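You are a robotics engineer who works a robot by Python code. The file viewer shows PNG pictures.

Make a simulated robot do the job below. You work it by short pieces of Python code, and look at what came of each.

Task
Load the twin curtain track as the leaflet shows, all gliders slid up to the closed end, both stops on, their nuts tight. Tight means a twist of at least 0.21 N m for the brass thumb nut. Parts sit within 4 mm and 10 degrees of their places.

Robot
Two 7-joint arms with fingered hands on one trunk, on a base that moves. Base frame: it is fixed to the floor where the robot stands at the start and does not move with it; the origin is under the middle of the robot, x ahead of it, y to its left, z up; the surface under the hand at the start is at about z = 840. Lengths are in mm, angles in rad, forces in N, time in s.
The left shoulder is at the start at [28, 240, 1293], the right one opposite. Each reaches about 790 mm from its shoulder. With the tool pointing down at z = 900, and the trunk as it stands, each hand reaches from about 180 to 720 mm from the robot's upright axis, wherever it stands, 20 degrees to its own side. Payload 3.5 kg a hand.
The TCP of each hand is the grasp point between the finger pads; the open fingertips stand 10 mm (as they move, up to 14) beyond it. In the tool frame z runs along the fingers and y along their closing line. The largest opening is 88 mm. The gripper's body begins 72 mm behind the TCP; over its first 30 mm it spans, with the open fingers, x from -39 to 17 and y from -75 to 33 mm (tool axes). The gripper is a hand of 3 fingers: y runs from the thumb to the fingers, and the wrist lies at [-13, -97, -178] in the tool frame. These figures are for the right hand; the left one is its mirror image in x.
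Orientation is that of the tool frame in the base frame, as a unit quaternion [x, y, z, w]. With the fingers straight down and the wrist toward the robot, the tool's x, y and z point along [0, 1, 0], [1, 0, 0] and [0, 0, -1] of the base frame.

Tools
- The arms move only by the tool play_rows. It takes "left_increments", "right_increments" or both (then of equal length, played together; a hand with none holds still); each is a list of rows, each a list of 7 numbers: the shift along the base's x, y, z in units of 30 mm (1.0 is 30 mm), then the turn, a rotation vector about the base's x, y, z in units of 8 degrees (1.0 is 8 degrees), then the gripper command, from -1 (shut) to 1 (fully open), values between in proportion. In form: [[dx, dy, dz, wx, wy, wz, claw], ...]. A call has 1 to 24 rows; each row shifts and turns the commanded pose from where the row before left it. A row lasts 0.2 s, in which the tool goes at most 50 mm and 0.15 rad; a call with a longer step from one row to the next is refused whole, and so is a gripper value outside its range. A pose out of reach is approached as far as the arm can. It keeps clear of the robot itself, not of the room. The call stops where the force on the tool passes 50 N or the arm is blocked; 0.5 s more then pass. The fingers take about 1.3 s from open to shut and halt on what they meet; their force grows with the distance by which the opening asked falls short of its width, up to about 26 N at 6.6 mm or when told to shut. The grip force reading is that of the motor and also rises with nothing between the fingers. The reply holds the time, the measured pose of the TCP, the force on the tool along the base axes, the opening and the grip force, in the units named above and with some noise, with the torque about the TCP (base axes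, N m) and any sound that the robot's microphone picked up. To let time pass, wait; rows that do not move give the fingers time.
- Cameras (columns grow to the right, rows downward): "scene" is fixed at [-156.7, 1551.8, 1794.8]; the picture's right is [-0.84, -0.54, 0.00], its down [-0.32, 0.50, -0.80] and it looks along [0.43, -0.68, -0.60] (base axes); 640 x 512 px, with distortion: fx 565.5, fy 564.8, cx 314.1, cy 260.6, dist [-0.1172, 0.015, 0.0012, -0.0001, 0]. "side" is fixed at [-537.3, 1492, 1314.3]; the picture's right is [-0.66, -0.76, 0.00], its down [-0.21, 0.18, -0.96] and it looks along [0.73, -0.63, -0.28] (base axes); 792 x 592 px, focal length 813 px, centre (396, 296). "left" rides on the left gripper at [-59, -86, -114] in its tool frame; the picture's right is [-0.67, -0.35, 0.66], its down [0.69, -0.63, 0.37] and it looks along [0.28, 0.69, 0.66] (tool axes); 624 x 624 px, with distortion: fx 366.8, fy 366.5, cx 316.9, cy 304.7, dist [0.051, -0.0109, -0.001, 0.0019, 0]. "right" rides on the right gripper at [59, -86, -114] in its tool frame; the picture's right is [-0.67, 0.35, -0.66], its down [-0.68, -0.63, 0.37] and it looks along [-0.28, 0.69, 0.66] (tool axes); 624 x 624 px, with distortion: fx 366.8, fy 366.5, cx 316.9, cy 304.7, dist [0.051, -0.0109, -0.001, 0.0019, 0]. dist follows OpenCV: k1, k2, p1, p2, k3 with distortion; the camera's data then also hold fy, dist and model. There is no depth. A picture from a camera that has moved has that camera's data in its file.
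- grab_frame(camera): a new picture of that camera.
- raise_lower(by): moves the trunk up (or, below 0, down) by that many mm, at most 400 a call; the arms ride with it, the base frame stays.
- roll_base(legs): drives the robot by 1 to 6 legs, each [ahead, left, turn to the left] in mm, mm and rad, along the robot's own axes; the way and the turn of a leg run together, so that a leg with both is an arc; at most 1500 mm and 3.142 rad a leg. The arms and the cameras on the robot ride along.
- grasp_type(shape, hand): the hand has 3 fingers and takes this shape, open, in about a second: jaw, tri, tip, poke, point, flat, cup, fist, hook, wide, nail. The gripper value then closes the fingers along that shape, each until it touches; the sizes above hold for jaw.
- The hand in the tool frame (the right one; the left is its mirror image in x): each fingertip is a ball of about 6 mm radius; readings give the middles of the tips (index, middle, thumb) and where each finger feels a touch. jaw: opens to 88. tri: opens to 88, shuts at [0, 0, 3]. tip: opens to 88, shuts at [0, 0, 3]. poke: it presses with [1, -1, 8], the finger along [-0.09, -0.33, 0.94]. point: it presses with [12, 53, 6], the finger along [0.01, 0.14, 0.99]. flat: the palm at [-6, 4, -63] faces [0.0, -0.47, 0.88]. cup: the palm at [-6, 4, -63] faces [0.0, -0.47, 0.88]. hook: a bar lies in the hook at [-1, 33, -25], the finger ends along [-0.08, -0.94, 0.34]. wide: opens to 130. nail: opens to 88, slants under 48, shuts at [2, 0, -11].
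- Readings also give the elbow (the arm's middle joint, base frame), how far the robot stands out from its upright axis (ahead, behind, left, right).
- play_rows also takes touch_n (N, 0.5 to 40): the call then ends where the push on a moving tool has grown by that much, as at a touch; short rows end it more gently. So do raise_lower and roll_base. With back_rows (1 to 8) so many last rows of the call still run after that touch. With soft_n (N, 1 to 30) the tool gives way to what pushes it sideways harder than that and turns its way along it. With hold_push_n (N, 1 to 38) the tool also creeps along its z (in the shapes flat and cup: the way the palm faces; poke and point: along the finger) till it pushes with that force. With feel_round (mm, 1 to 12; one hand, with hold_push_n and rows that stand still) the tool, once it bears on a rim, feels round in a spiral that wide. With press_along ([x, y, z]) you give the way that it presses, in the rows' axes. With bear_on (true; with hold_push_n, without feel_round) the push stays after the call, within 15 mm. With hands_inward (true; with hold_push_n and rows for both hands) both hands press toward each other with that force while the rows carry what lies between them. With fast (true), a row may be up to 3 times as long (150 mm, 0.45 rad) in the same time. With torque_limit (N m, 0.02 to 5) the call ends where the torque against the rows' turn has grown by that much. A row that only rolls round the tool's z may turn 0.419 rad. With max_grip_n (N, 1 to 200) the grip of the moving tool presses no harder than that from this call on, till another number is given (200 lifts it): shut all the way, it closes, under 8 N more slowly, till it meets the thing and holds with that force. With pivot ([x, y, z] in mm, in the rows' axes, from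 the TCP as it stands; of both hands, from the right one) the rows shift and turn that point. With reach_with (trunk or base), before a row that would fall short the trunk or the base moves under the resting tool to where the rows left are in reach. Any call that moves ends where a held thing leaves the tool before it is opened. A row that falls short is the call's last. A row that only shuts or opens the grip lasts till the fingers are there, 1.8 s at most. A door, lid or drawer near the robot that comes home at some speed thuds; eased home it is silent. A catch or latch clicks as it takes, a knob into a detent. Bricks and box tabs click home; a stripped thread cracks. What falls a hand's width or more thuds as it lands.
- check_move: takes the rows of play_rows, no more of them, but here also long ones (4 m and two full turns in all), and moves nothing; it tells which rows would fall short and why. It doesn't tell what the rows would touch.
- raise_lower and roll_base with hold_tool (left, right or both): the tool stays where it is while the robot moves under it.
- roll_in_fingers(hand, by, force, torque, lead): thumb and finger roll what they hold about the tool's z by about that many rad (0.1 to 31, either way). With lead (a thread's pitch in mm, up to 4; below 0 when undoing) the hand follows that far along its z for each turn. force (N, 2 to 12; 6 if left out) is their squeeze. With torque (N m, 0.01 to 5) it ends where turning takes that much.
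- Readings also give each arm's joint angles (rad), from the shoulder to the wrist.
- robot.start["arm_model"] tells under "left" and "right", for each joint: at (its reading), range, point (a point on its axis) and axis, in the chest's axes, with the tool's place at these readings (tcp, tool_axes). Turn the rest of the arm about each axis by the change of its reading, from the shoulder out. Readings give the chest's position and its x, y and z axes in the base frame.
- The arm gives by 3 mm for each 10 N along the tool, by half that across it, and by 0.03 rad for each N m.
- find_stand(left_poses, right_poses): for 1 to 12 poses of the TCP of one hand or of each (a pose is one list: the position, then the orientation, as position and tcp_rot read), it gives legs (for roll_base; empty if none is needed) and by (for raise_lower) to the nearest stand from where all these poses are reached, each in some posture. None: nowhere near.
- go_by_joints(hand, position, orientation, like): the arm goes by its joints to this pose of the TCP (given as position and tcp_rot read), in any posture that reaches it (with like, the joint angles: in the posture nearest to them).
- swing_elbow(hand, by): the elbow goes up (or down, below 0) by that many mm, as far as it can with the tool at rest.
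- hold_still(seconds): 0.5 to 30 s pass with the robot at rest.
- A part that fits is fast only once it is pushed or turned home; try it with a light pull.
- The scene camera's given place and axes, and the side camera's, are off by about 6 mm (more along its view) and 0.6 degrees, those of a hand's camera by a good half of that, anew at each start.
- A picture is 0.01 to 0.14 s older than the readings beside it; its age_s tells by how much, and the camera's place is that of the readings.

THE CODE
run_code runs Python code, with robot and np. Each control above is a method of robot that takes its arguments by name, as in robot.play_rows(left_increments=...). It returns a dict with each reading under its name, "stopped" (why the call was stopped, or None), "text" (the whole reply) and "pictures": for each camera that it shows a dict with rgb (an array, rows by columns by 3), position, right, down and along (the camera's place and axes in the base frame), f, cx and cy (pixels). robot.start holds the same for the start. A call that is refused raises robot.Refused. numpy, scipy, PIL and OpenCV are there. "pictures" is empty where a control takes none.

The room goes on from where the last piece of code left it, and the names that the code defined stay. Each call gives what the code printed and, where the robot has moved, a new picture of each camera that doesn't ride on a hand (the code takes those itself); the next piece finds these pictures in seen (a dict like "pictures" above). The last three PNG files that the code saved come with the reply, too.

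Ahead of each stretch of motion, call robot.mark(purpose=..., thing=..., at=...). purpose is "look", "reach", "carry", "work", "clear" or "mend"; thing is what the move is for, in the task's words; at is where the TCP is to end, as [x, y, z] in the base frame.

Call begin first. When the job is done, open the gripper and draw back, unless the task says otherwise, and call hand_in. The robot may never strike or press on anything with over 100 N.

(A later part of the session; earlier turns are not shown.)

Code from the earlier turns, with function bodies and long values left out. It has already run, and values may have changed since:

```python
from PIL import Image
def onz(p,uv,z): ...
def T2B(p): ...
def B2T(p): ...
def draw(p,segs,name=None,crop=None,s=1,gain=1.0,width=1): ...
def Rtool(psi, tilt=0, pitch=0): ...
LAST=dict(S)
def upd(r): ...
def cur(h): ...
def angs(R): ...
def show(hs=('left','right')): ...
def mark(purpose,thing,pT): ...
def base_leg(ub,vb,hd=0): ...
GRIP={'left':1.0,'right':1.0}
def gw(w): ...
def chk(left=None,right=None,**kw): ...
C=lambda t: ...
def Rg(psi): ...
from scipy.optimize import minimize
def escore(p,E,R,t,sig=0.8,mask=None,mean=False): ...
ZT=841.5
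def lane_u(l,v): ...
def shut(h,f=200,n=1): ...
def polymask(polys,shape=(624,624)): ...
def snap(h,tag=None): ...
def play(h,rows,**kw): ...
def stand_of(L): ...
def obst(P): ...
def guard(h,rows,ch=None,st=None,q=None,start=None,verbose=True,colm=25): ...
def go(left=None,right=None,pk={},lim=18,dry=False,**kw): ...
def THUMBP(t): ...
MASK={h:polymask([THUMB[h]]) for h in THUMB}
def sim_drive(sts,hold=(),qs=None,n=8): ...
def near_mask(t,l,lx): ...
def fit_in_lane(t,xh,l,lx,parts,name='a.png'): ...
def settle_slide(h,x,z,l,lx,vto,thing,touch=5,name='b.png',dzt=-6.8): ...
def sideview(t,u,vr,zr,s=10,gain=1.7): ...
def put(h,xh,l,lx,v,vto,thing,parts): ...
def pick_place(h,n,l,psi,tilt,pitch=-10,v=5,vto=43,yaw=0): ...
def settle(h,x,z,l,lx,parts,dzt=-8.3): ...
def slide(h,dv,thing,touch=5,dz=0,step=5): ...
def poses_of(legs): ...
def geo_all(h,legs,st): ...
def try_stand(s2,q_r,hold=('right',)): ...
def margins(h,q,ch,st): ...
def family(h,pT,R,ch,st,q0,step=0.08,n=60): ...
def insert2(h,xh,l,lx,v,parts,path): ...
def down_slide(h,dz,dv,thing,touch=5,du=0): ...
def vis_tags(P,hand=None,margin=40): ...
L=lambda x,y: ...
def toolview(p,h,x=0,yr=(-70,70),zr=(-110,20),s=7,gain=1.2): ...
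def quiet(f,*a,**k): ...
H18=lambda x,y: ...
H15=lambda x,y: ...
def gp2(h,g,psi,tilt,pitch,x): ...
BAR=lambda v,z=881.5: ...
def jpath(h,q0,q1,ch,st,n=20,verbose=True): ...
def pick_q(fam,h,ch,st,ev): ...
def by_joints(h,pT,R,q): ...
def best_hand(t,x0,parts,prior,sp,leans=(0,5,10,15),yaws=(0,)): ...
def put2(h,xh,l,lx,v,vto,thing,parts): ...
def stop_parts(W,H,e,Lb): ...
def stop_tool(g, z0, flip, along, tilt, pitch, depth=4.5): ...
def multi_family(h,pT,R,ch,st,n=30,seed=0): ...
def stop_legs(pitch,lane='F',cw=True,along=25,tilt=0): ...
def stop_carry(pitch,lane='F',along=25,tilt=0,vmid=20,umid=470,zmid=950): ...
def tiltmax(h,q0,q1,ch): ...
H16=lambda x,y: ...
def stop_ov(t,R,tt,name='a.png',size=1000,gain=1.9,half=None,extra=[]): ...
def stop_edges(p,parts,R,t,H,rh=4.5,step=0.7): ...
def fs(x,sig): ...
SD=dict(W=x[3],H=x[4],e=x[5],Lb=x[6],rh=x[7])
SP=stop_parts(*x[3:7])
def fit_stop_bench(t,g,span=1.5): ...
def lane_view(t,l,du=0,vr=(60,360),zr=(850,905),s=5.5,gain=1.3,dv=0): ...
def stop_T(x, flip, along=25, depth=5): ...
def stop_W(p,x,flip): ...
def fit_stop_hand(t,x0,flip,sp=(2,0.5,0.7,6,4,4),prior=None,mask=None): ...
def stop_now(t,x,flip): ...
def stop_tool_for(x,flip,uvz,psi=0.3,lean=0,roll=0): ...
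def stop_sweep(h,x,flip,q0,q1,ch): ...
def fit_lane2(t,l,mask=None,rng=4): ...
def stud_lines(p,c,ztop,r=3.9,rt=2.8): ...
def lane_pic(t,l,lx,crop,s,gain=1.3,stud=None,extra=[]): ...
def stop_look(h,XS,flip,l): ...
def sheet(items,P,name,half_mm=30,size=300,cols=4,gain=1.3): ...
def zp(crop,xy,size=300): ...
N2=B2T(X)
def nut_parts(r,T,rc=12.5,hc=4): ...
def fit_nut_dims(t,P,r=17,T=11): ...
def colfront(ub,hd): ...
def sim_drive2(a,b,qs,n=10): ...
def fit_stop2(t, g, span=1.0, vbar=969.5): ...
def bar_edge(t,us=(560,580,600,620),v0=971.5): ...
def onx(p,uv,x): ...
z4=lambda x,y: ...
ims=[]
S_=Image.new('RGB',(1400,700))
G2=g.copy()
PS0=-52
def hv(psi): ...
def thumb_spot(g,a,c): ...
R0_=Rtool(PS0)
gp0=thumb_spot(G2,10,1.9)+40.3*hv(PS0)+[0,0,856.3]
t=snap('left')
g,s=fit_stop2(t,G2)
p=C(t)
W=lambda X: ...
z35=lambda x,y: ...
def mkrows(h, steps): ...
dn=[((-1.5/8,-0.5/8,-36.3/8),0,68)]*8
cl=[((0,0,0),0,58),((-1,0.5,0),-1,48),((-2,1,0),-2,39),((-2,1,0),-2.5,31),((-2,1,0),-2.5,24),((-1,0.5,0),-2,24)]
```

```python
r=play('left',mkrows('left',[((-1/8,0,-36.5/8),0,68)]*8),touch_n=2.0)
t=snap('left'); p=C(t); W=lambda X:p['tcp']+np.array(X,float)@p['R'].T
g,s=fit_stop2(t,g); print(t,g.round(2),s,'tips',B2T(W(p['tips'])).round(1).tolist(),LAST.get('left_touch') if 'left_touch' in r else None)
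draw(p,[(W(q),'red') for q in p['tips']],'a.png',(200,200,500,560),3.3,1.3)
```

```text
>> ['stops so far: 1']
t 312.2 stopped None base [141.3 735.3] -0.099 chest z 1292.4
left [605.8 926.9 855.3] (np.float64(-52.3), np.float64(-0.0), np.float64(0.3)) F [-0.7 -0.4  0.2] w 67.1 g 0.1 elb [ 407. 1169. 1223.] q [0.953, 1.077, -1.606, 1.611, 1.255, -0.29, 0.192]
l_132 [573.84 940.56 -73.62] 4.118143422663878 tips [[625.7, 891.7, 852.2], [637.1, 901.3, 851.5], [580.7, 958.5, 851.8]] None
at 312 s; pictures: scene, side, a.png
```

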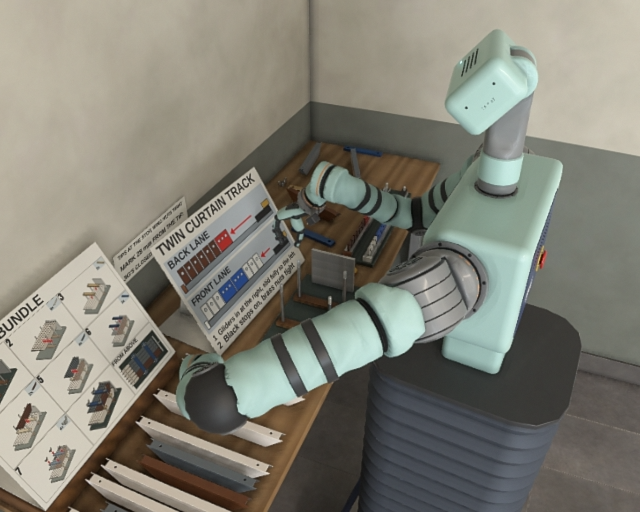

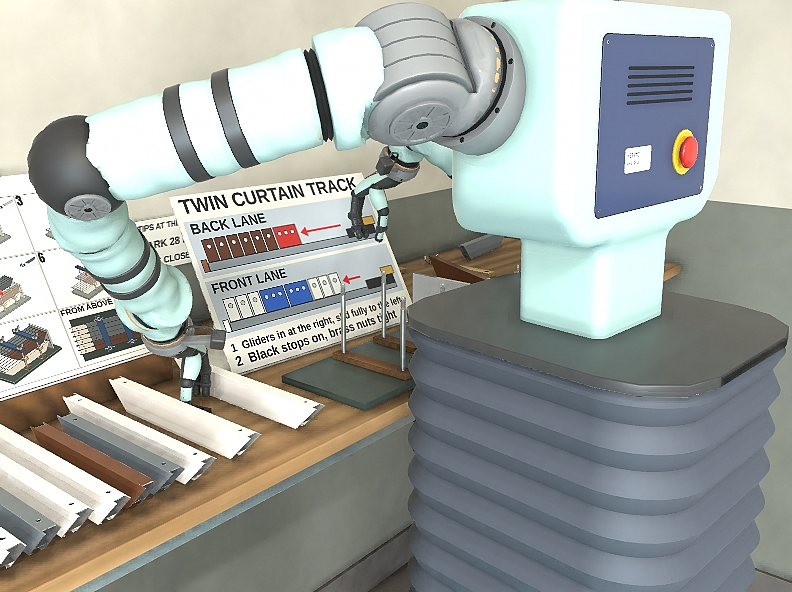

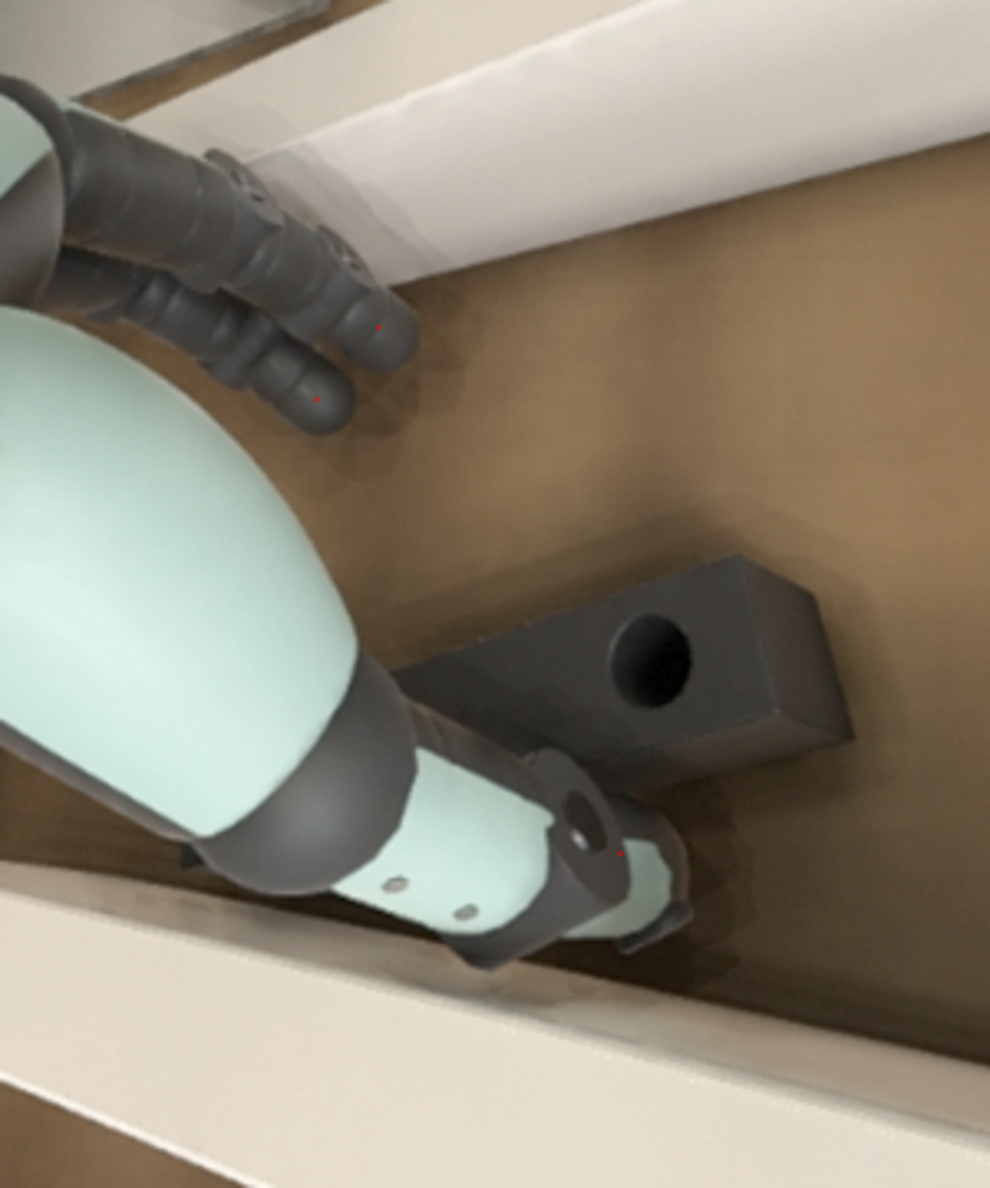

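```python
m=MASK['left']&polymask([THUMBP(t)]); x=np.array([g[0],g[1],ZT,g[2]])
for sig in (1.2,0.7):
    E=stop_edges(p,SP,Rg(x[3]),T2B(x[:3]),SD['H'],SD['rh'],0.5); keep=E[0][:,1]<22; E=tuple(e[keep] for e in E)
    f=lambda x:-escore(p,E,Rg(x[3]),T2B(x[:3]),sig,m,True)
    x=min([minimize(f,x0,method='Nelder-Mead',options=dict(initial_simplex=np.vstack([x0,x0+np.diag([.5,.5,.5,.7])]))).x for x0 in (x,x+[1.7,-.3,-2,0],x+[-1.7,.3,2,0])],key=f)
print(x.round(2),-f(x),'tcp',B2T(p['tcp']).round(1),'depth of tips',x[2]+SD['H']-B2T(W(p['tips']))[:,2].round(1))
```

```text
[573.97 940.53 841.32 -73.58] 4.083372107190623 tcp [605.  927.1 854.7] depth of tips [6.91175971 7.61175971 7.31175971]
at 312 s; pictures: none, as the robot has not moved
```

```python
cl=[((0,0,0.5),0,58),((-1,0.5,0.5),-1,48),((-1.5,1,0.5),-2,39),((-1.5,1,0),-2,31),((-1.5,1,0),-2,24),((-0.5,0.5,0),-1.5,21)]
r=play('left',mkrows('left',cl))
t=snap('left'); p=C(t); W=lambda X:p['tcp']+np.array(X,float)@p['R'].T
print(t,LAST['left_fingertips'])
draw(p,[(W(q),'red') for q in p['tips']],'a.png',(180,200,480,560),3.3,1.3)
```

```text
>> ['stops so far: 1']
t 314.1 stopped None base [141.3 735.3] -0.099 chest z 1292.4
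left [599.3 930.8 857.5] (np.float64(-60.6), np.float64(0.3), np.float64(0.4)) F [-0.3  0.1  0.7] w 23.3 g 6.7 elb [ 409. 1168. 1233.] q [1.012, 1.086, -1.688, 1.588, 1.766, -0.253, -0.412]
l_133 [[-5.3, 16.4, 2.5], [8.9, 16.5, 3.6], [0.3, -16.8, 2.0]]
at 314 s; pictures: scene, side, a.png
```

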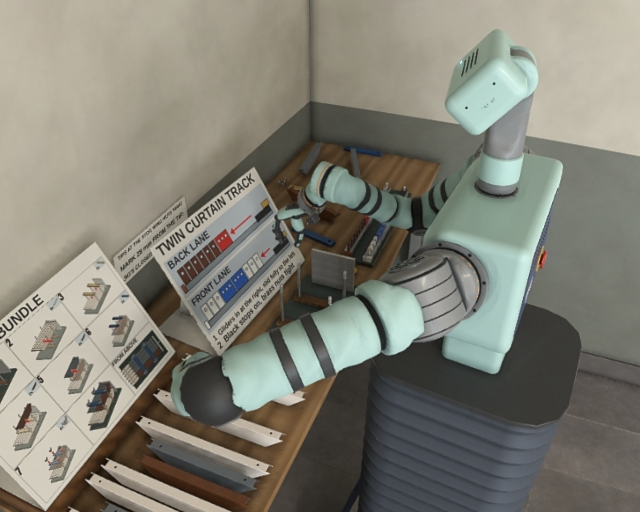

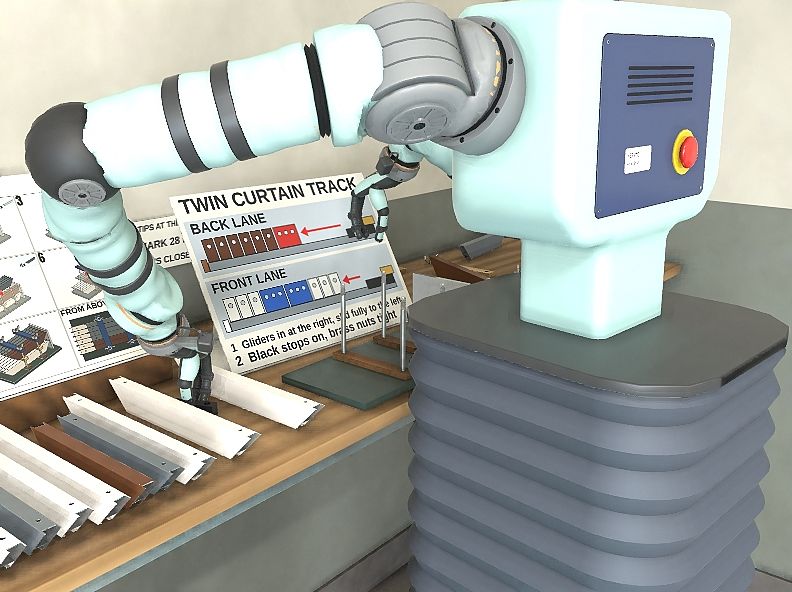

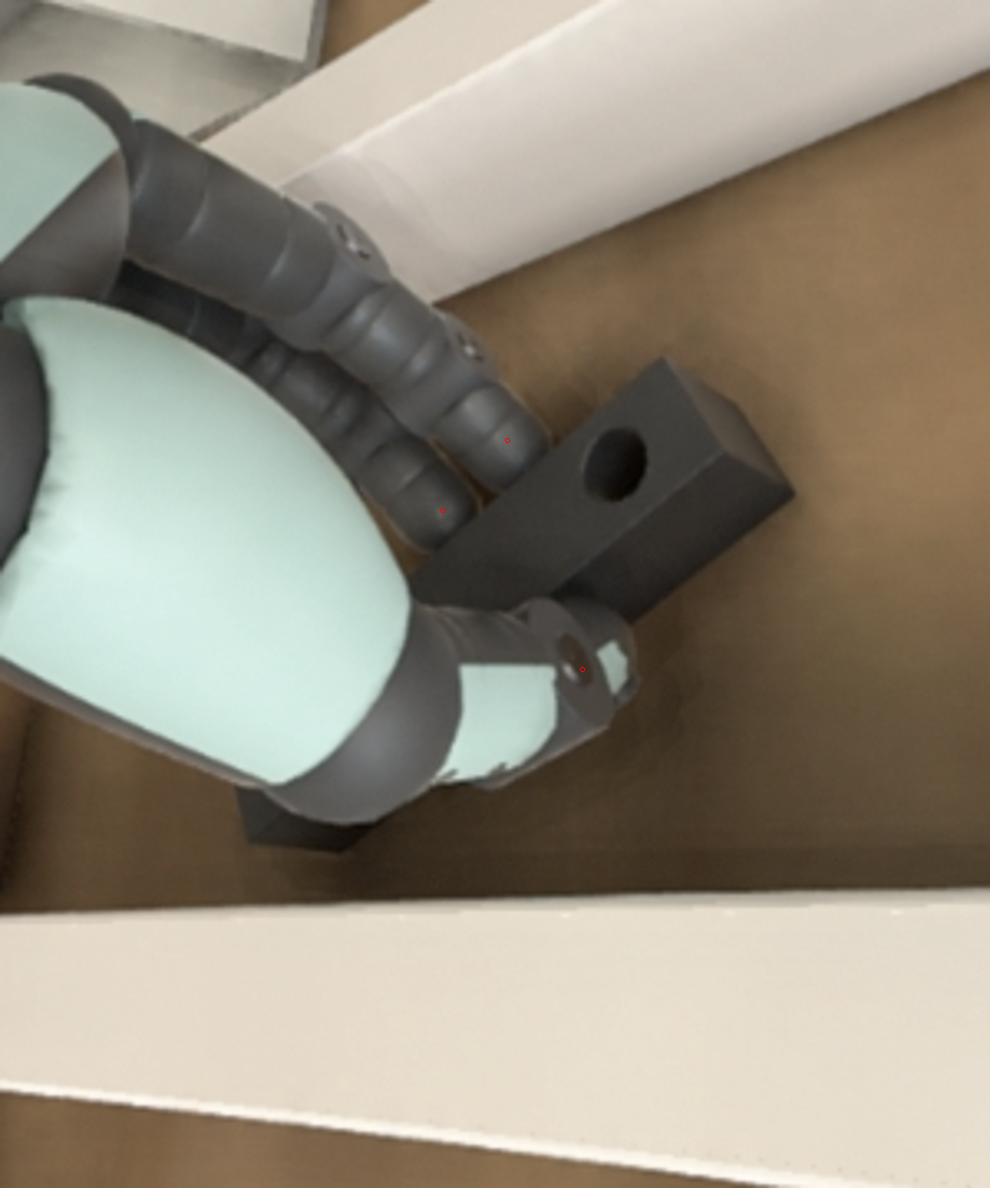

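```python
g,s=fit_stop_bench(t,[588,924,-60],3); print(g.round(2),s, 'along',((B2T(p['tcp'])-[g[0],g[1],0])@hv(g[2]+90)).round(1))
shut('left',14)
t=snap('left')
XS,s=fit_stop_hand(t,np.array([25-13,-1,2,0,0,0.]),False,sp=(4,1,1.5,6,4,4)); print(t,XS.round(2),s,stop_now(t,XS,False))
stop_ov(t,*stop_W(C(t),XS,False),half=110,size=1000,gain=1.6)
```

```text
[583.62 924.09 -64.45] 4.255694135807544 along 18.1
['left_fingertips: [[-5.3, 16.4, 2.5], [7.9, 8.3, 4.2], [0.3, -17.3, 3.6]]', "left joints allow a turn about the tool's z of: [3.84, 0.0]", 'stops so far: 1']
t 314.9 stopped None base [141.3 735.3] -0.099 chest z 1292.4
left [599.4 930.5 857.6] (np.float64(-60.6), np.float64(0.3), np.float64(0.4)) F [ 0.  -0.3  0.8] w 16.8 g 2.9 elb [ 409. 1168. 1233.] q [1.012, 1.086, -1.688, 1.588, 1.765, -0.253, -0.41]
l_134 [ 7.15 -4.24  2.48 -1.58  0.13  0.77] 4.308294710458965 (array([582.94, 925.61, 840.95]), {'psi': -61.4, 'lean': -1.0, 'roll': 0.9})
at 315 s; pictures: scene, side, a.png
```

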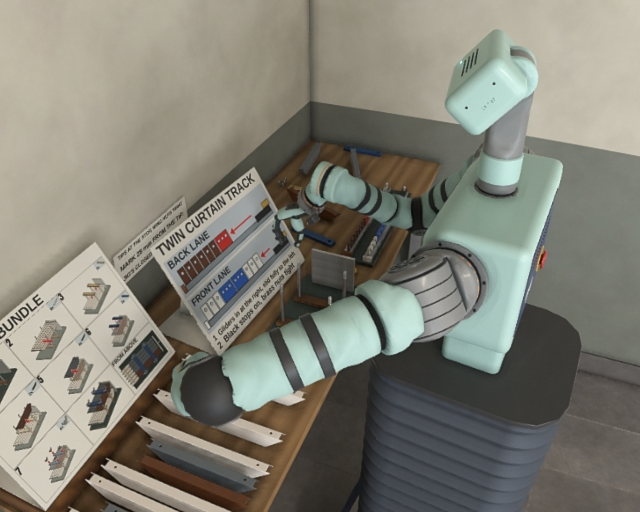

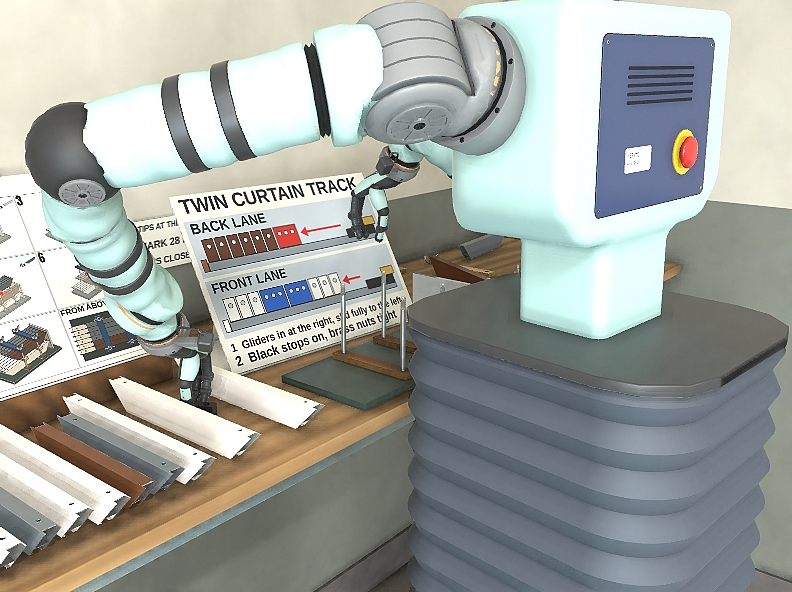

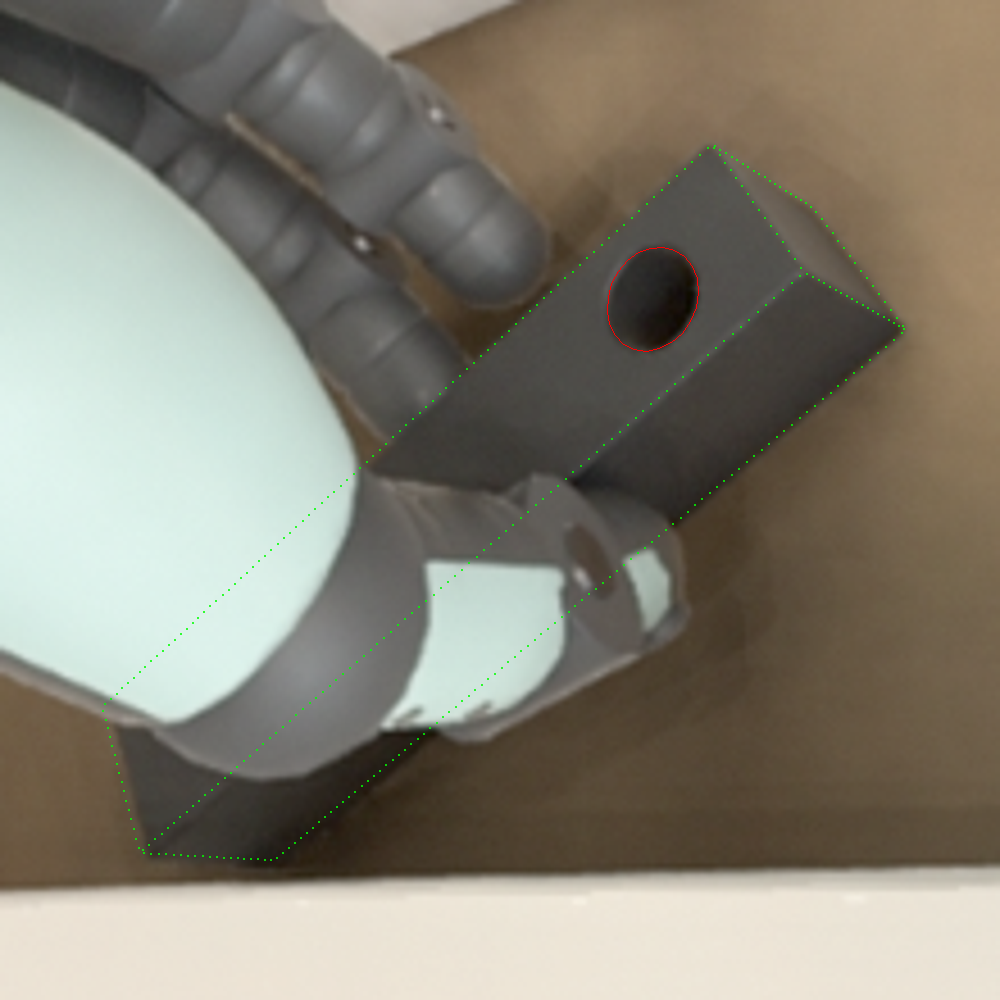

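```python
r=shut('left',14,2); print(r.get('left_touch'))
t=snap('left')
XS,s=fit_stop_hand(t,XS,False,sp=(3,3,1.5,6,4,6)); print(t,XS.round(2),s,stop_now(t,XS,False))
stop_ov(t,*stop_W(C(t),XS,False),half=110,size=1000,gain=1.6)
```

```text
['left_fingertips: [[-4.7, 12.4, 2.0], [9.9, 9.4, 3.1], [-1.2, -12.4, 2.8]]', "left joints allow a turn about the tool's z of: [3.84, 0.0]", 'stops so far: 1']
t 315.6 stopped None base [141.3 735.3] -0.099 chest z 1292.4
left [599.3 930.5 857.5] (np.float64(-60.6), np.float64(0.3), np.float64(0.4)) F [ 0.5  0.9 -0.6] w 14.7 g 14.2 elb [ 409. 1168. 1233.] q [1.012, 1.086, -1.688, 1.588, 1.765, -0.253, -0.41]
[[-6.1, 7.4, 2.3], [8.5, 5.9, 2.5], [0.1, -8.6, 1.5]]
l_135 [ 6.67 -2.8   1.8   0.8  -0.14 -7.68] 4.298441204005003 (array([584.89, 921.43, 841.6 ]), {'psi': -52.9, 'lean': 0.4, 'roll': -1.0})
at 316 s; pictures: scene, side, a.png
```

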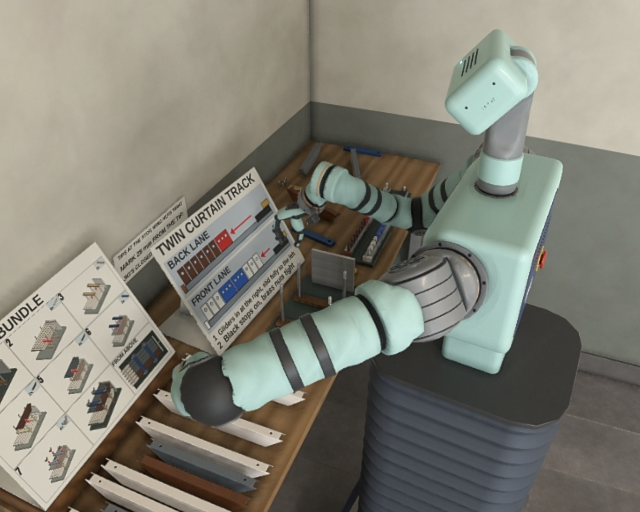

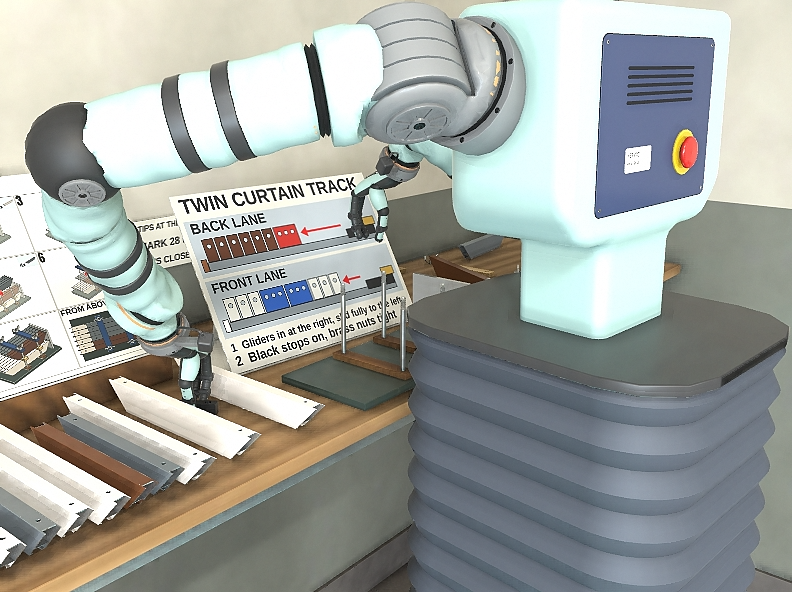

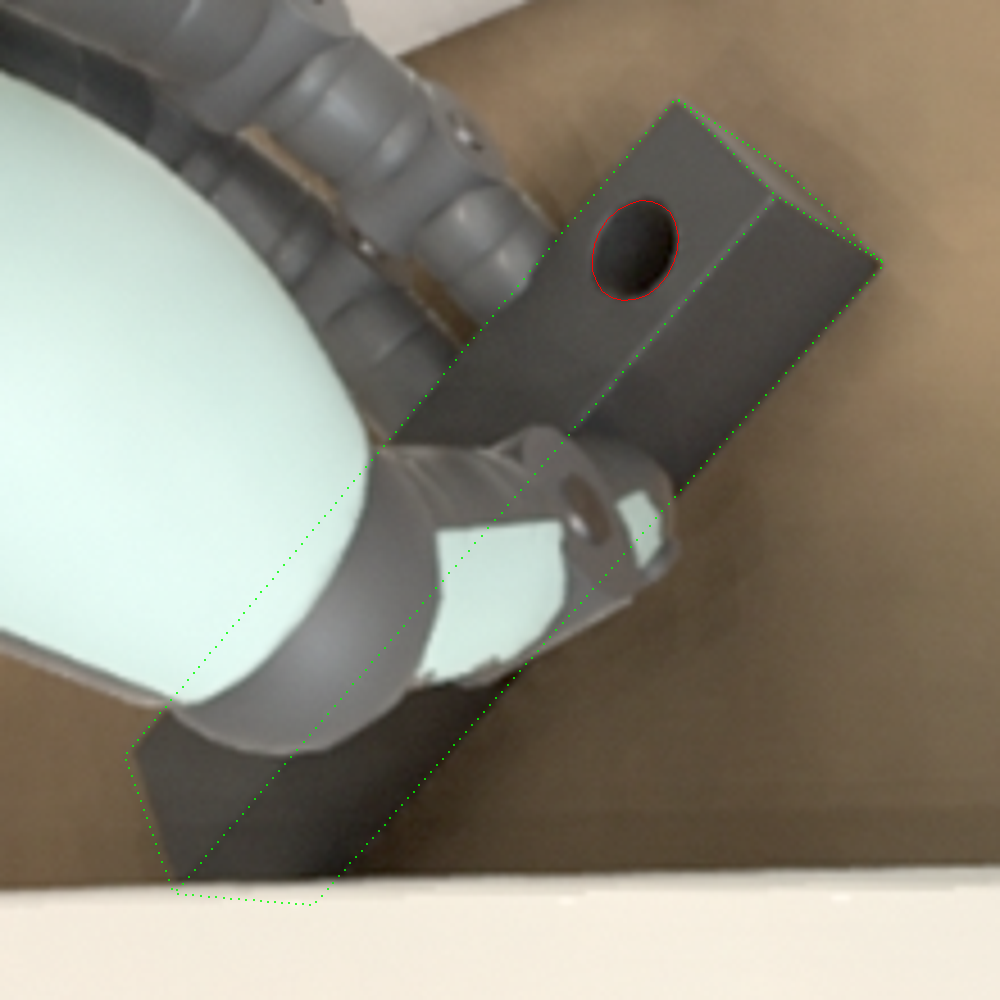

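```python
p0,R0=cur('left'); pT=B2T(p0); CP=np.array([565,915,1045.])
pp,pR=stop_tool_for(XS,False,[lane_u('B',-48.9),-48.9,899],0.3); print(pp.round(1),angs(pR))
mark('carry','black stop (back lane)',pp-[0,0,41])
wl=[(pT+[0,-5,8],R0,None),(pT+[-3,-10,50],R0,None),(CP,Rtool(-45),None)]
go(left=wl,pk=dict(blend=6,vmax=30),dry=True); chk(left=wl,blend=6,vmax=30)
go(left=wl,pk=dict(blend=6,vmax=30))
t=snap('left')
XS,s=fit_stop_hand(t,XS,False,sp=(2,1.5,1.5,6,4,5)); print(t,XS.round(2),s,stop_now(t,XS,False),LAST['left_fingertips'])
draw(C(t),[],'b.png',None,1.5,1.2)
stop_ov(t,*stop_W(C(t),XS,False),half=110,size=900,gain=1.6)
```

```text
[522.2 -30.9 913.6] (np.float64(-7.4), np.float64(0.2), np.float64(-0.8))
 guard left err 0.3 {'bench': 59} elb [ 368. 1214. 1343.] q [ 1.31  1.45 -1.6   2.2   1.24 -0.65  0.77]
 rows 8
check 8 every row is in reach
left fingertips at the last pose, as now bent (base frame): [[406.0, 988.0, 1044.0], [413.0, 1002.0, 1043.0], [388.0, 1006.0, 1044.0]]
 guard left err 0.3 {'bench': 59} elb [ 368. 1214. 1343.] q [ 1.31  1.45 -1.6   2.2   1.24 -0.65  0.77]
>> ["left joints allow a turn about the tool's z of: [0.0, -1.396]", 'stops so far: 1']
t 317.7 stopped None base [141.3 735.3] -0.099 chest z 1293.8
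left [ 564.2  914.6 1045.6] (np.float64(-44.9), np.float64(-0.1), np.float64(-0.1)) F [ 0.7 -0.2  0.5] w 14.2 g 13.3 elb [ 367. 1216. 1342.] q [1.307, 1.459, -1.595, 2.21, 1.236, -0.658, 0.789]
l_136 [ 7.39 -2.55  2.68  1.82 -0.91 -8.08] 4.992107888695068 (array([ 552.23,  902.89, 1030.82]), {'psi': -36.9, 'lean': 1.9, 'roll': -0.4}) [[-4.1, 11.3, 1.4], [10.5, 9.1, 3.1], [-0.1, -12.6, 2.4]]
at 318 s; pictures: scene, side, b.png, a.png
```

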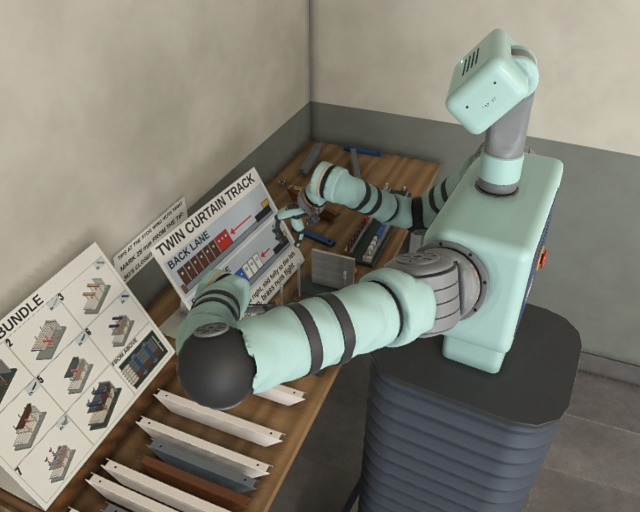

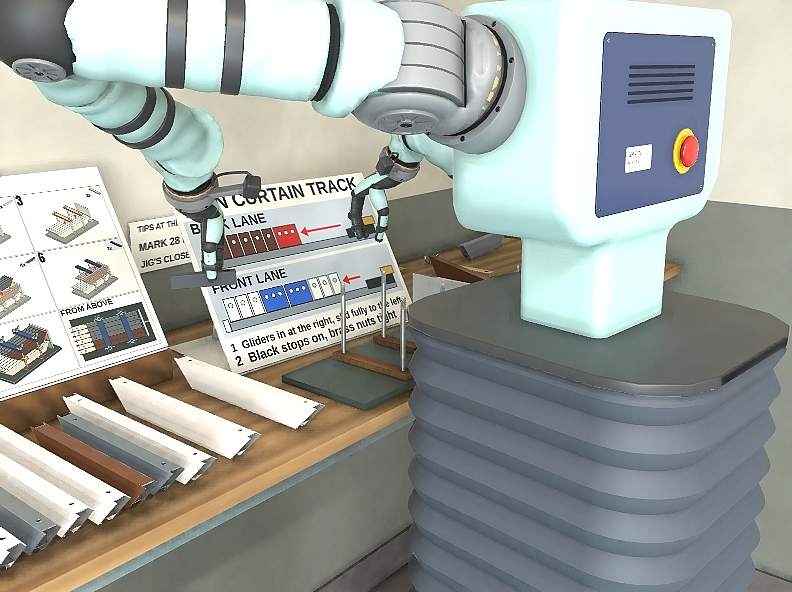

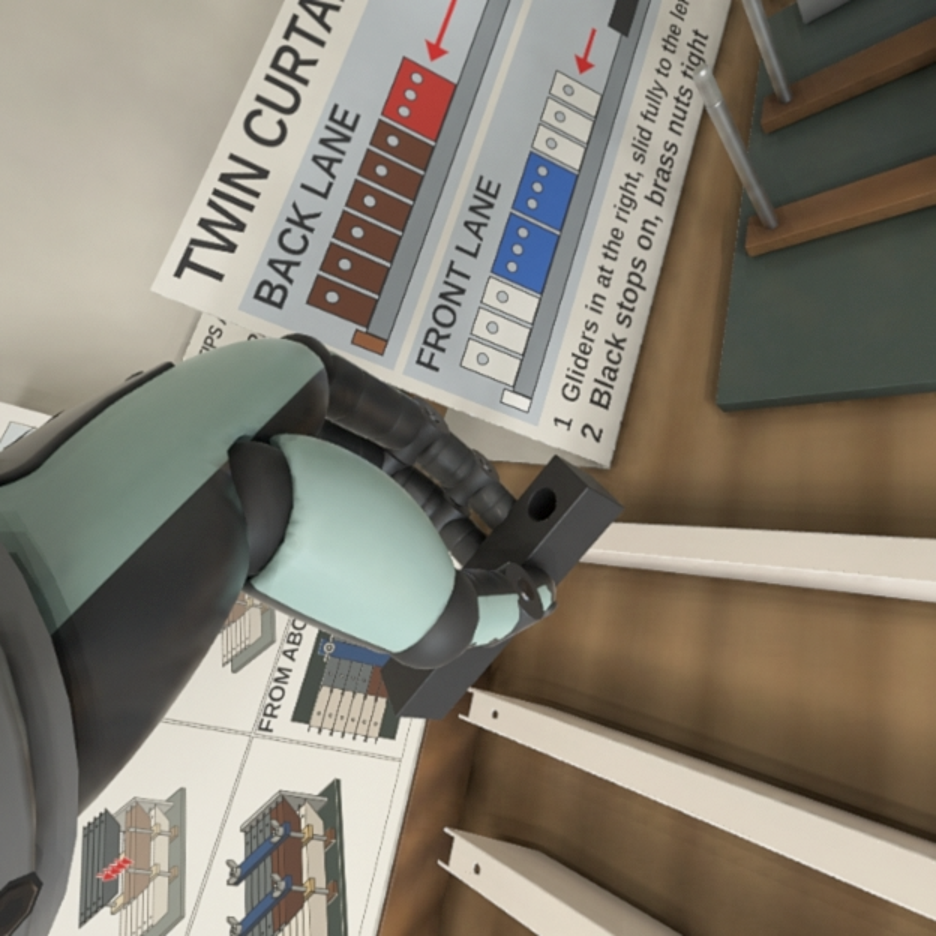

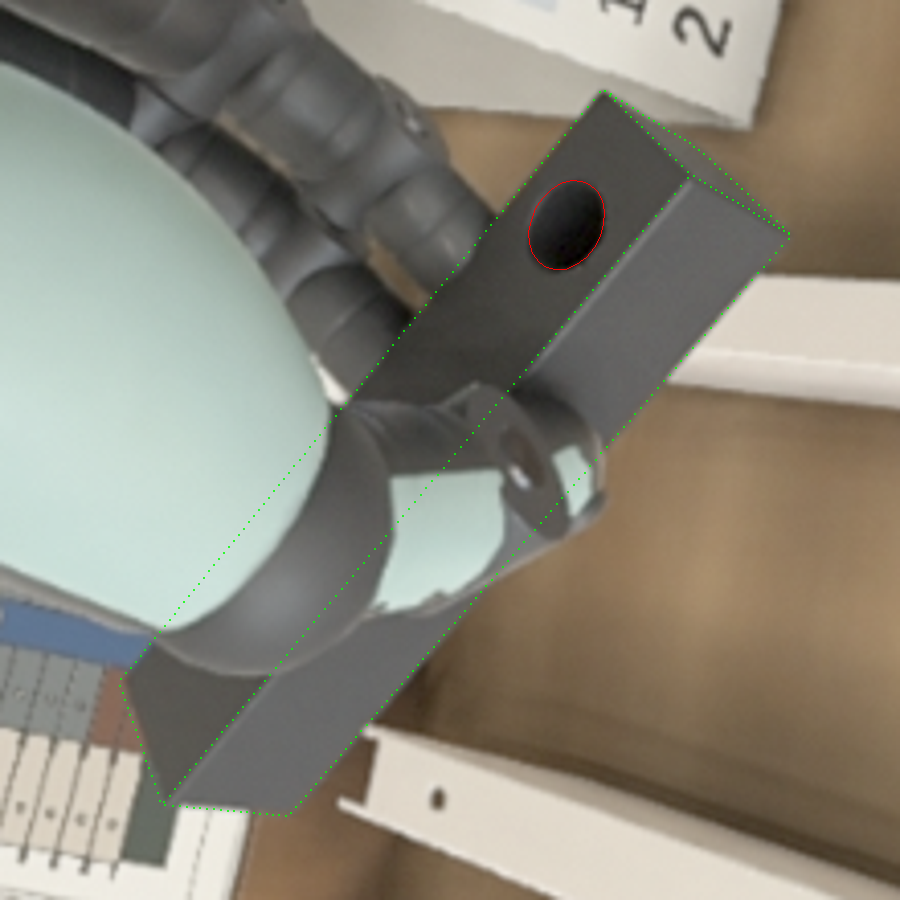

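```python
S2=(157,400,0.6,stand_of(LAST)[3])
o=sim_drive([S2])
NP=np.array([861,322.4,852.5])
mark('reach','brass thumb nut (by the back wall)',NP)
r=upd(robot.roll_base(legs=[base_leg(*S2[:3])])); print(r['stopped']); show(['left','right'])
t=snap('right'); print(t)
draw(C(t),[(T2B(N2),'red')],'a.png',None,1.6,1.3)
```

```text
drive left err 0.0 {} tcp [ 363.  807. 1049.] -4.9 elb [  20.  912. 1346.] [ 1.31  1.46 -1.6   2.21  1.24 -0.66  0.79]
 drive right err 0.0 {'jig': 79} tcp [ 596.  564. 1042.] 35.5 elb [ 510.  252. 1070.] [ 0.58  0.39 -0.51  2.03  1.02 -2.2   1.53]
None
t 320.4 stopped None base [153.4 402.3] 0.599 chest z 1293.6
left [ 366.6  809.  1047. ] (np.float64(-5.2), np.float64(0.1), np.float64(-0.1)) F [ 0.3 -0.7 -0.1] w 14.4 g 13.7 elb [  22.  914. 1344.] q [1.307, 1.459, -1.595, 2.208, 1.236, -0.656, 0.785]
right [ 597.8  563.9 1039.5] (np.float64(35.2), np.float64(0.2), np.float64(0.1)) F [ 0.1 -0.3  0.4] w 26.5 g 0.2 elb [ 508.  250. 1067.] q [0.585, 0.389, -0.511, 2.03, 1.018, -2.196, 1.532]
r_137
at 320 s; pictures: scene, side, a.png
```

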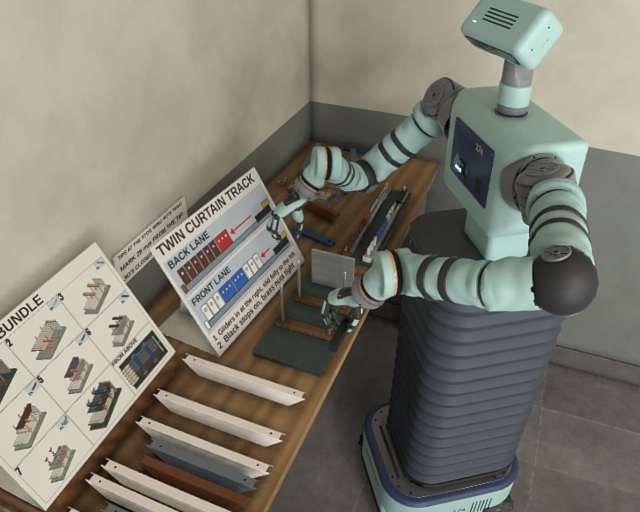

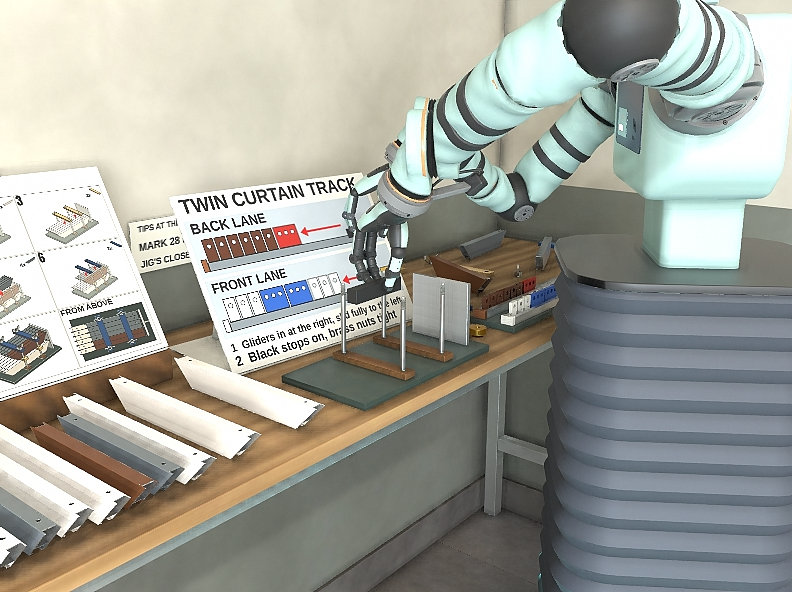

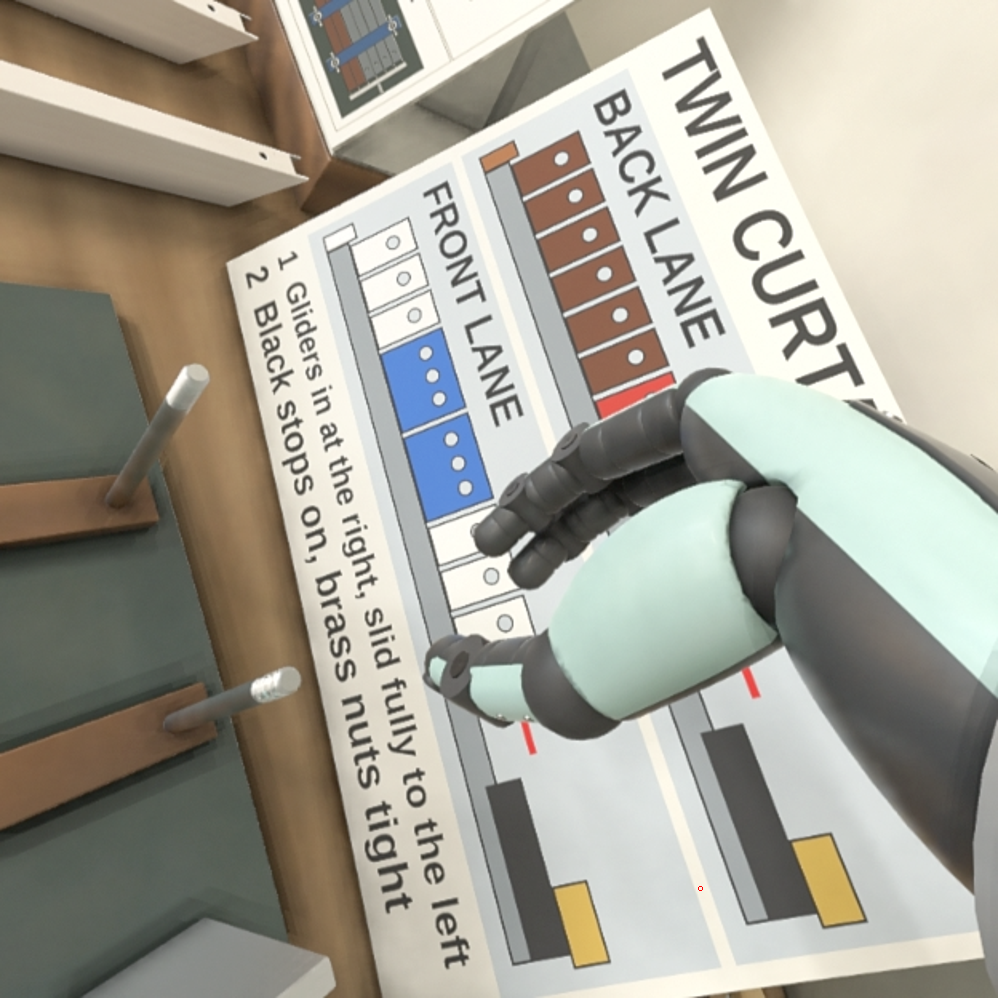

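```python
r=upd(robot.grasp_type(shape='tip',hand='right')); GRIP['right']=1.0; print(r['text'])
Rn=Rtool(20); PRE=np.array([857,316,905.])
wr=[(np.array([645,340,1030.]),Rtool(28),gw(70)),(np.array([780,283,960.]),Rtool(23),gw(55)),(PRE,Rn,gw(48))]
go(right=wr,dry=True); chk(right=wr)
```

```text
time_s: 321.3
left_position: [221.3, 860.1, 1045.9]
left_tcp_rot: [0.678, 0.735, 0.0, 0.001]
left_ft_force: [0.6, -0.4, 0.0]
left_wrist_torque: [0.01, 0.04, 0.03]
left_width: 14.4
left_grasp_force: 14.1
left_shape: jaw
left_fingertips: [[-4.1, 11.3, 1.4], [10.5, 9.1, 3.1], [0.8, -13.4, 2.5]]
left_touch: [[-5.5, 6.6, 2.0], [9.4, 6.3, 3.1], [0.7, -9.0, 2.3]]
left_joint angles: [1.307, 1.459, -1.595, 2.208, 1.236, -0.656, 0.785]
left_elbow: [-135.1, 904.7, 1343.7]
right_position: [492.5, 659.1, 1040.1]
right_tcp_rot: [0.382, 0.924, 0.0, -0.001]
right_ft_force: [-0.5, -0.5, -0.8]
right_wrist_torque: [0.0, 0.03, 0.01]
right_width: 78.8
right_grasp_force: 0.1
right_shape: tip
right_fingertips: [[-0.1, 47.8, 1.5], [-7.8, -3.0, -37.1], [0.2, -48.6, 1.9]]
right_joint angles: [0.585, 0.389, -0.511, 2.028, 1.018, -2.196, 1.532]
right_elbow: [457.6, 333.7, 1067.4]
trunk travel left (down, up): [-368.0, 87.0]
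robot x, y, heading: [82.3, 422.8, 0.771]
stands out: [514.0, 248.0, 575.0, 391.0]
chest position: [69.6, 406.8, 1293.4]
chest axes: [[0.719, 0.6946, -0.0234], [-0.6948, 0.7192, -0.0008], [0.0163, 0.0169, 0.9997]]
stops so far: 1
 guard right err 0.2 {'back': 16, 'jig': 78, 'leaf': 27} elb [ 517.  136. 1088.] q [ 0.38  0.69 -0.06  1.25  0.86 -1.17  0.56]
 rows 15
check 15 every row is in reach
right fingertips at the last pose, as now bent (base frame): [[832.0, 482.0, 903.0], [791.0, 449.0, 944.0], [747.0, 432.0, 904.0]]
at 322 s; pictures: scene, side
```

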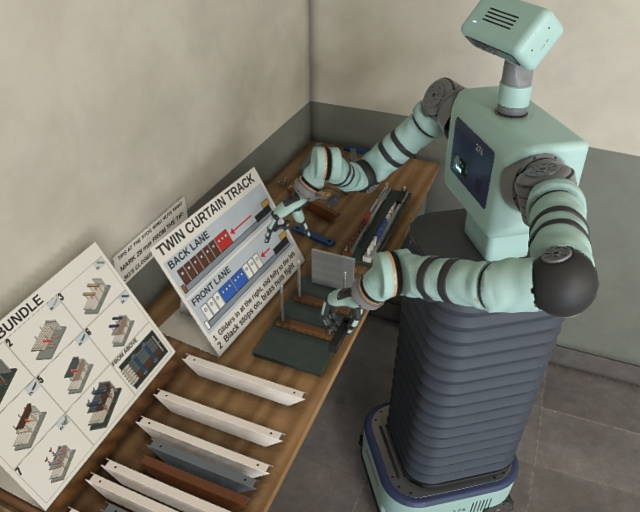

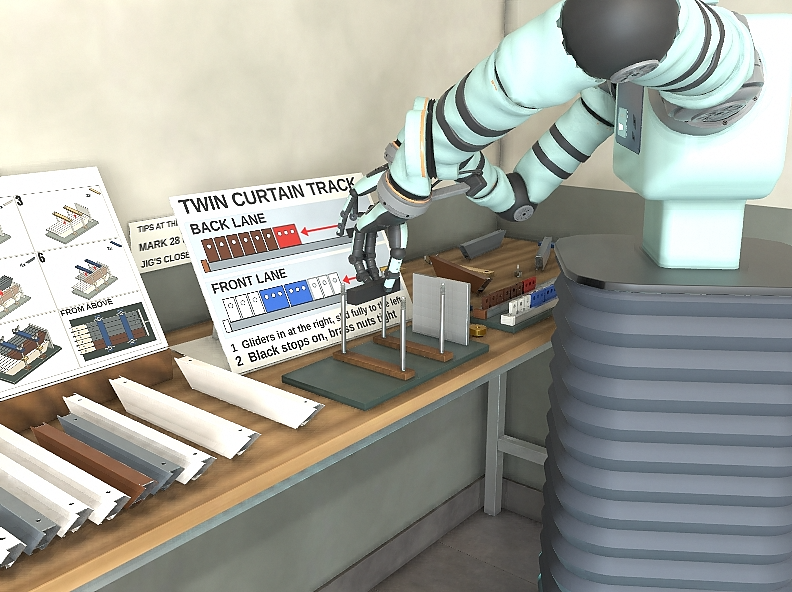

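```python
_obst0=obst
def obst(P):
    d=_obst0(P); d['back']=925-P[:,0]; return d
go(right=wr)
t=snap('right'); print(t,LAST['right_fingertips'])
draw(C(t),[(T2B(N2),'red')],'a.png',None,1.6,1.3)
```

```text
guard right err 0.2 {'back': 26, 'jig': 78, 'leaf': 27} elb [ 517.  136. 1088.] q [ 0.38  0.69 -0.06  1.25  0.86 -1.17  0.56]
>> ["right joints allow a turn about the tool's z of: [1.745, -1.047]", 'stops so far: 1']
t 328.2 stopped None base [153.4 402.4] 0.599 chest z 1294.5
right [857.1 315.8 904.7] (np.float64(20.3), np.float64(0.0), np.float64(0.2)) F [ 0.4 -0.5 -0.3] w 48.4 g 0.1 elb [ 516.  136. 1088.] q [0.379, 0.695, -0.059, 1.258, 0.871, -1.175, 0.559]
r_138 [[0.3, 29.6, 3.6], [-7.3, -3.3, -39.6], [0.6, -30.4, 2.1]]
at 328 s; pictures: scene, side, a.png
```

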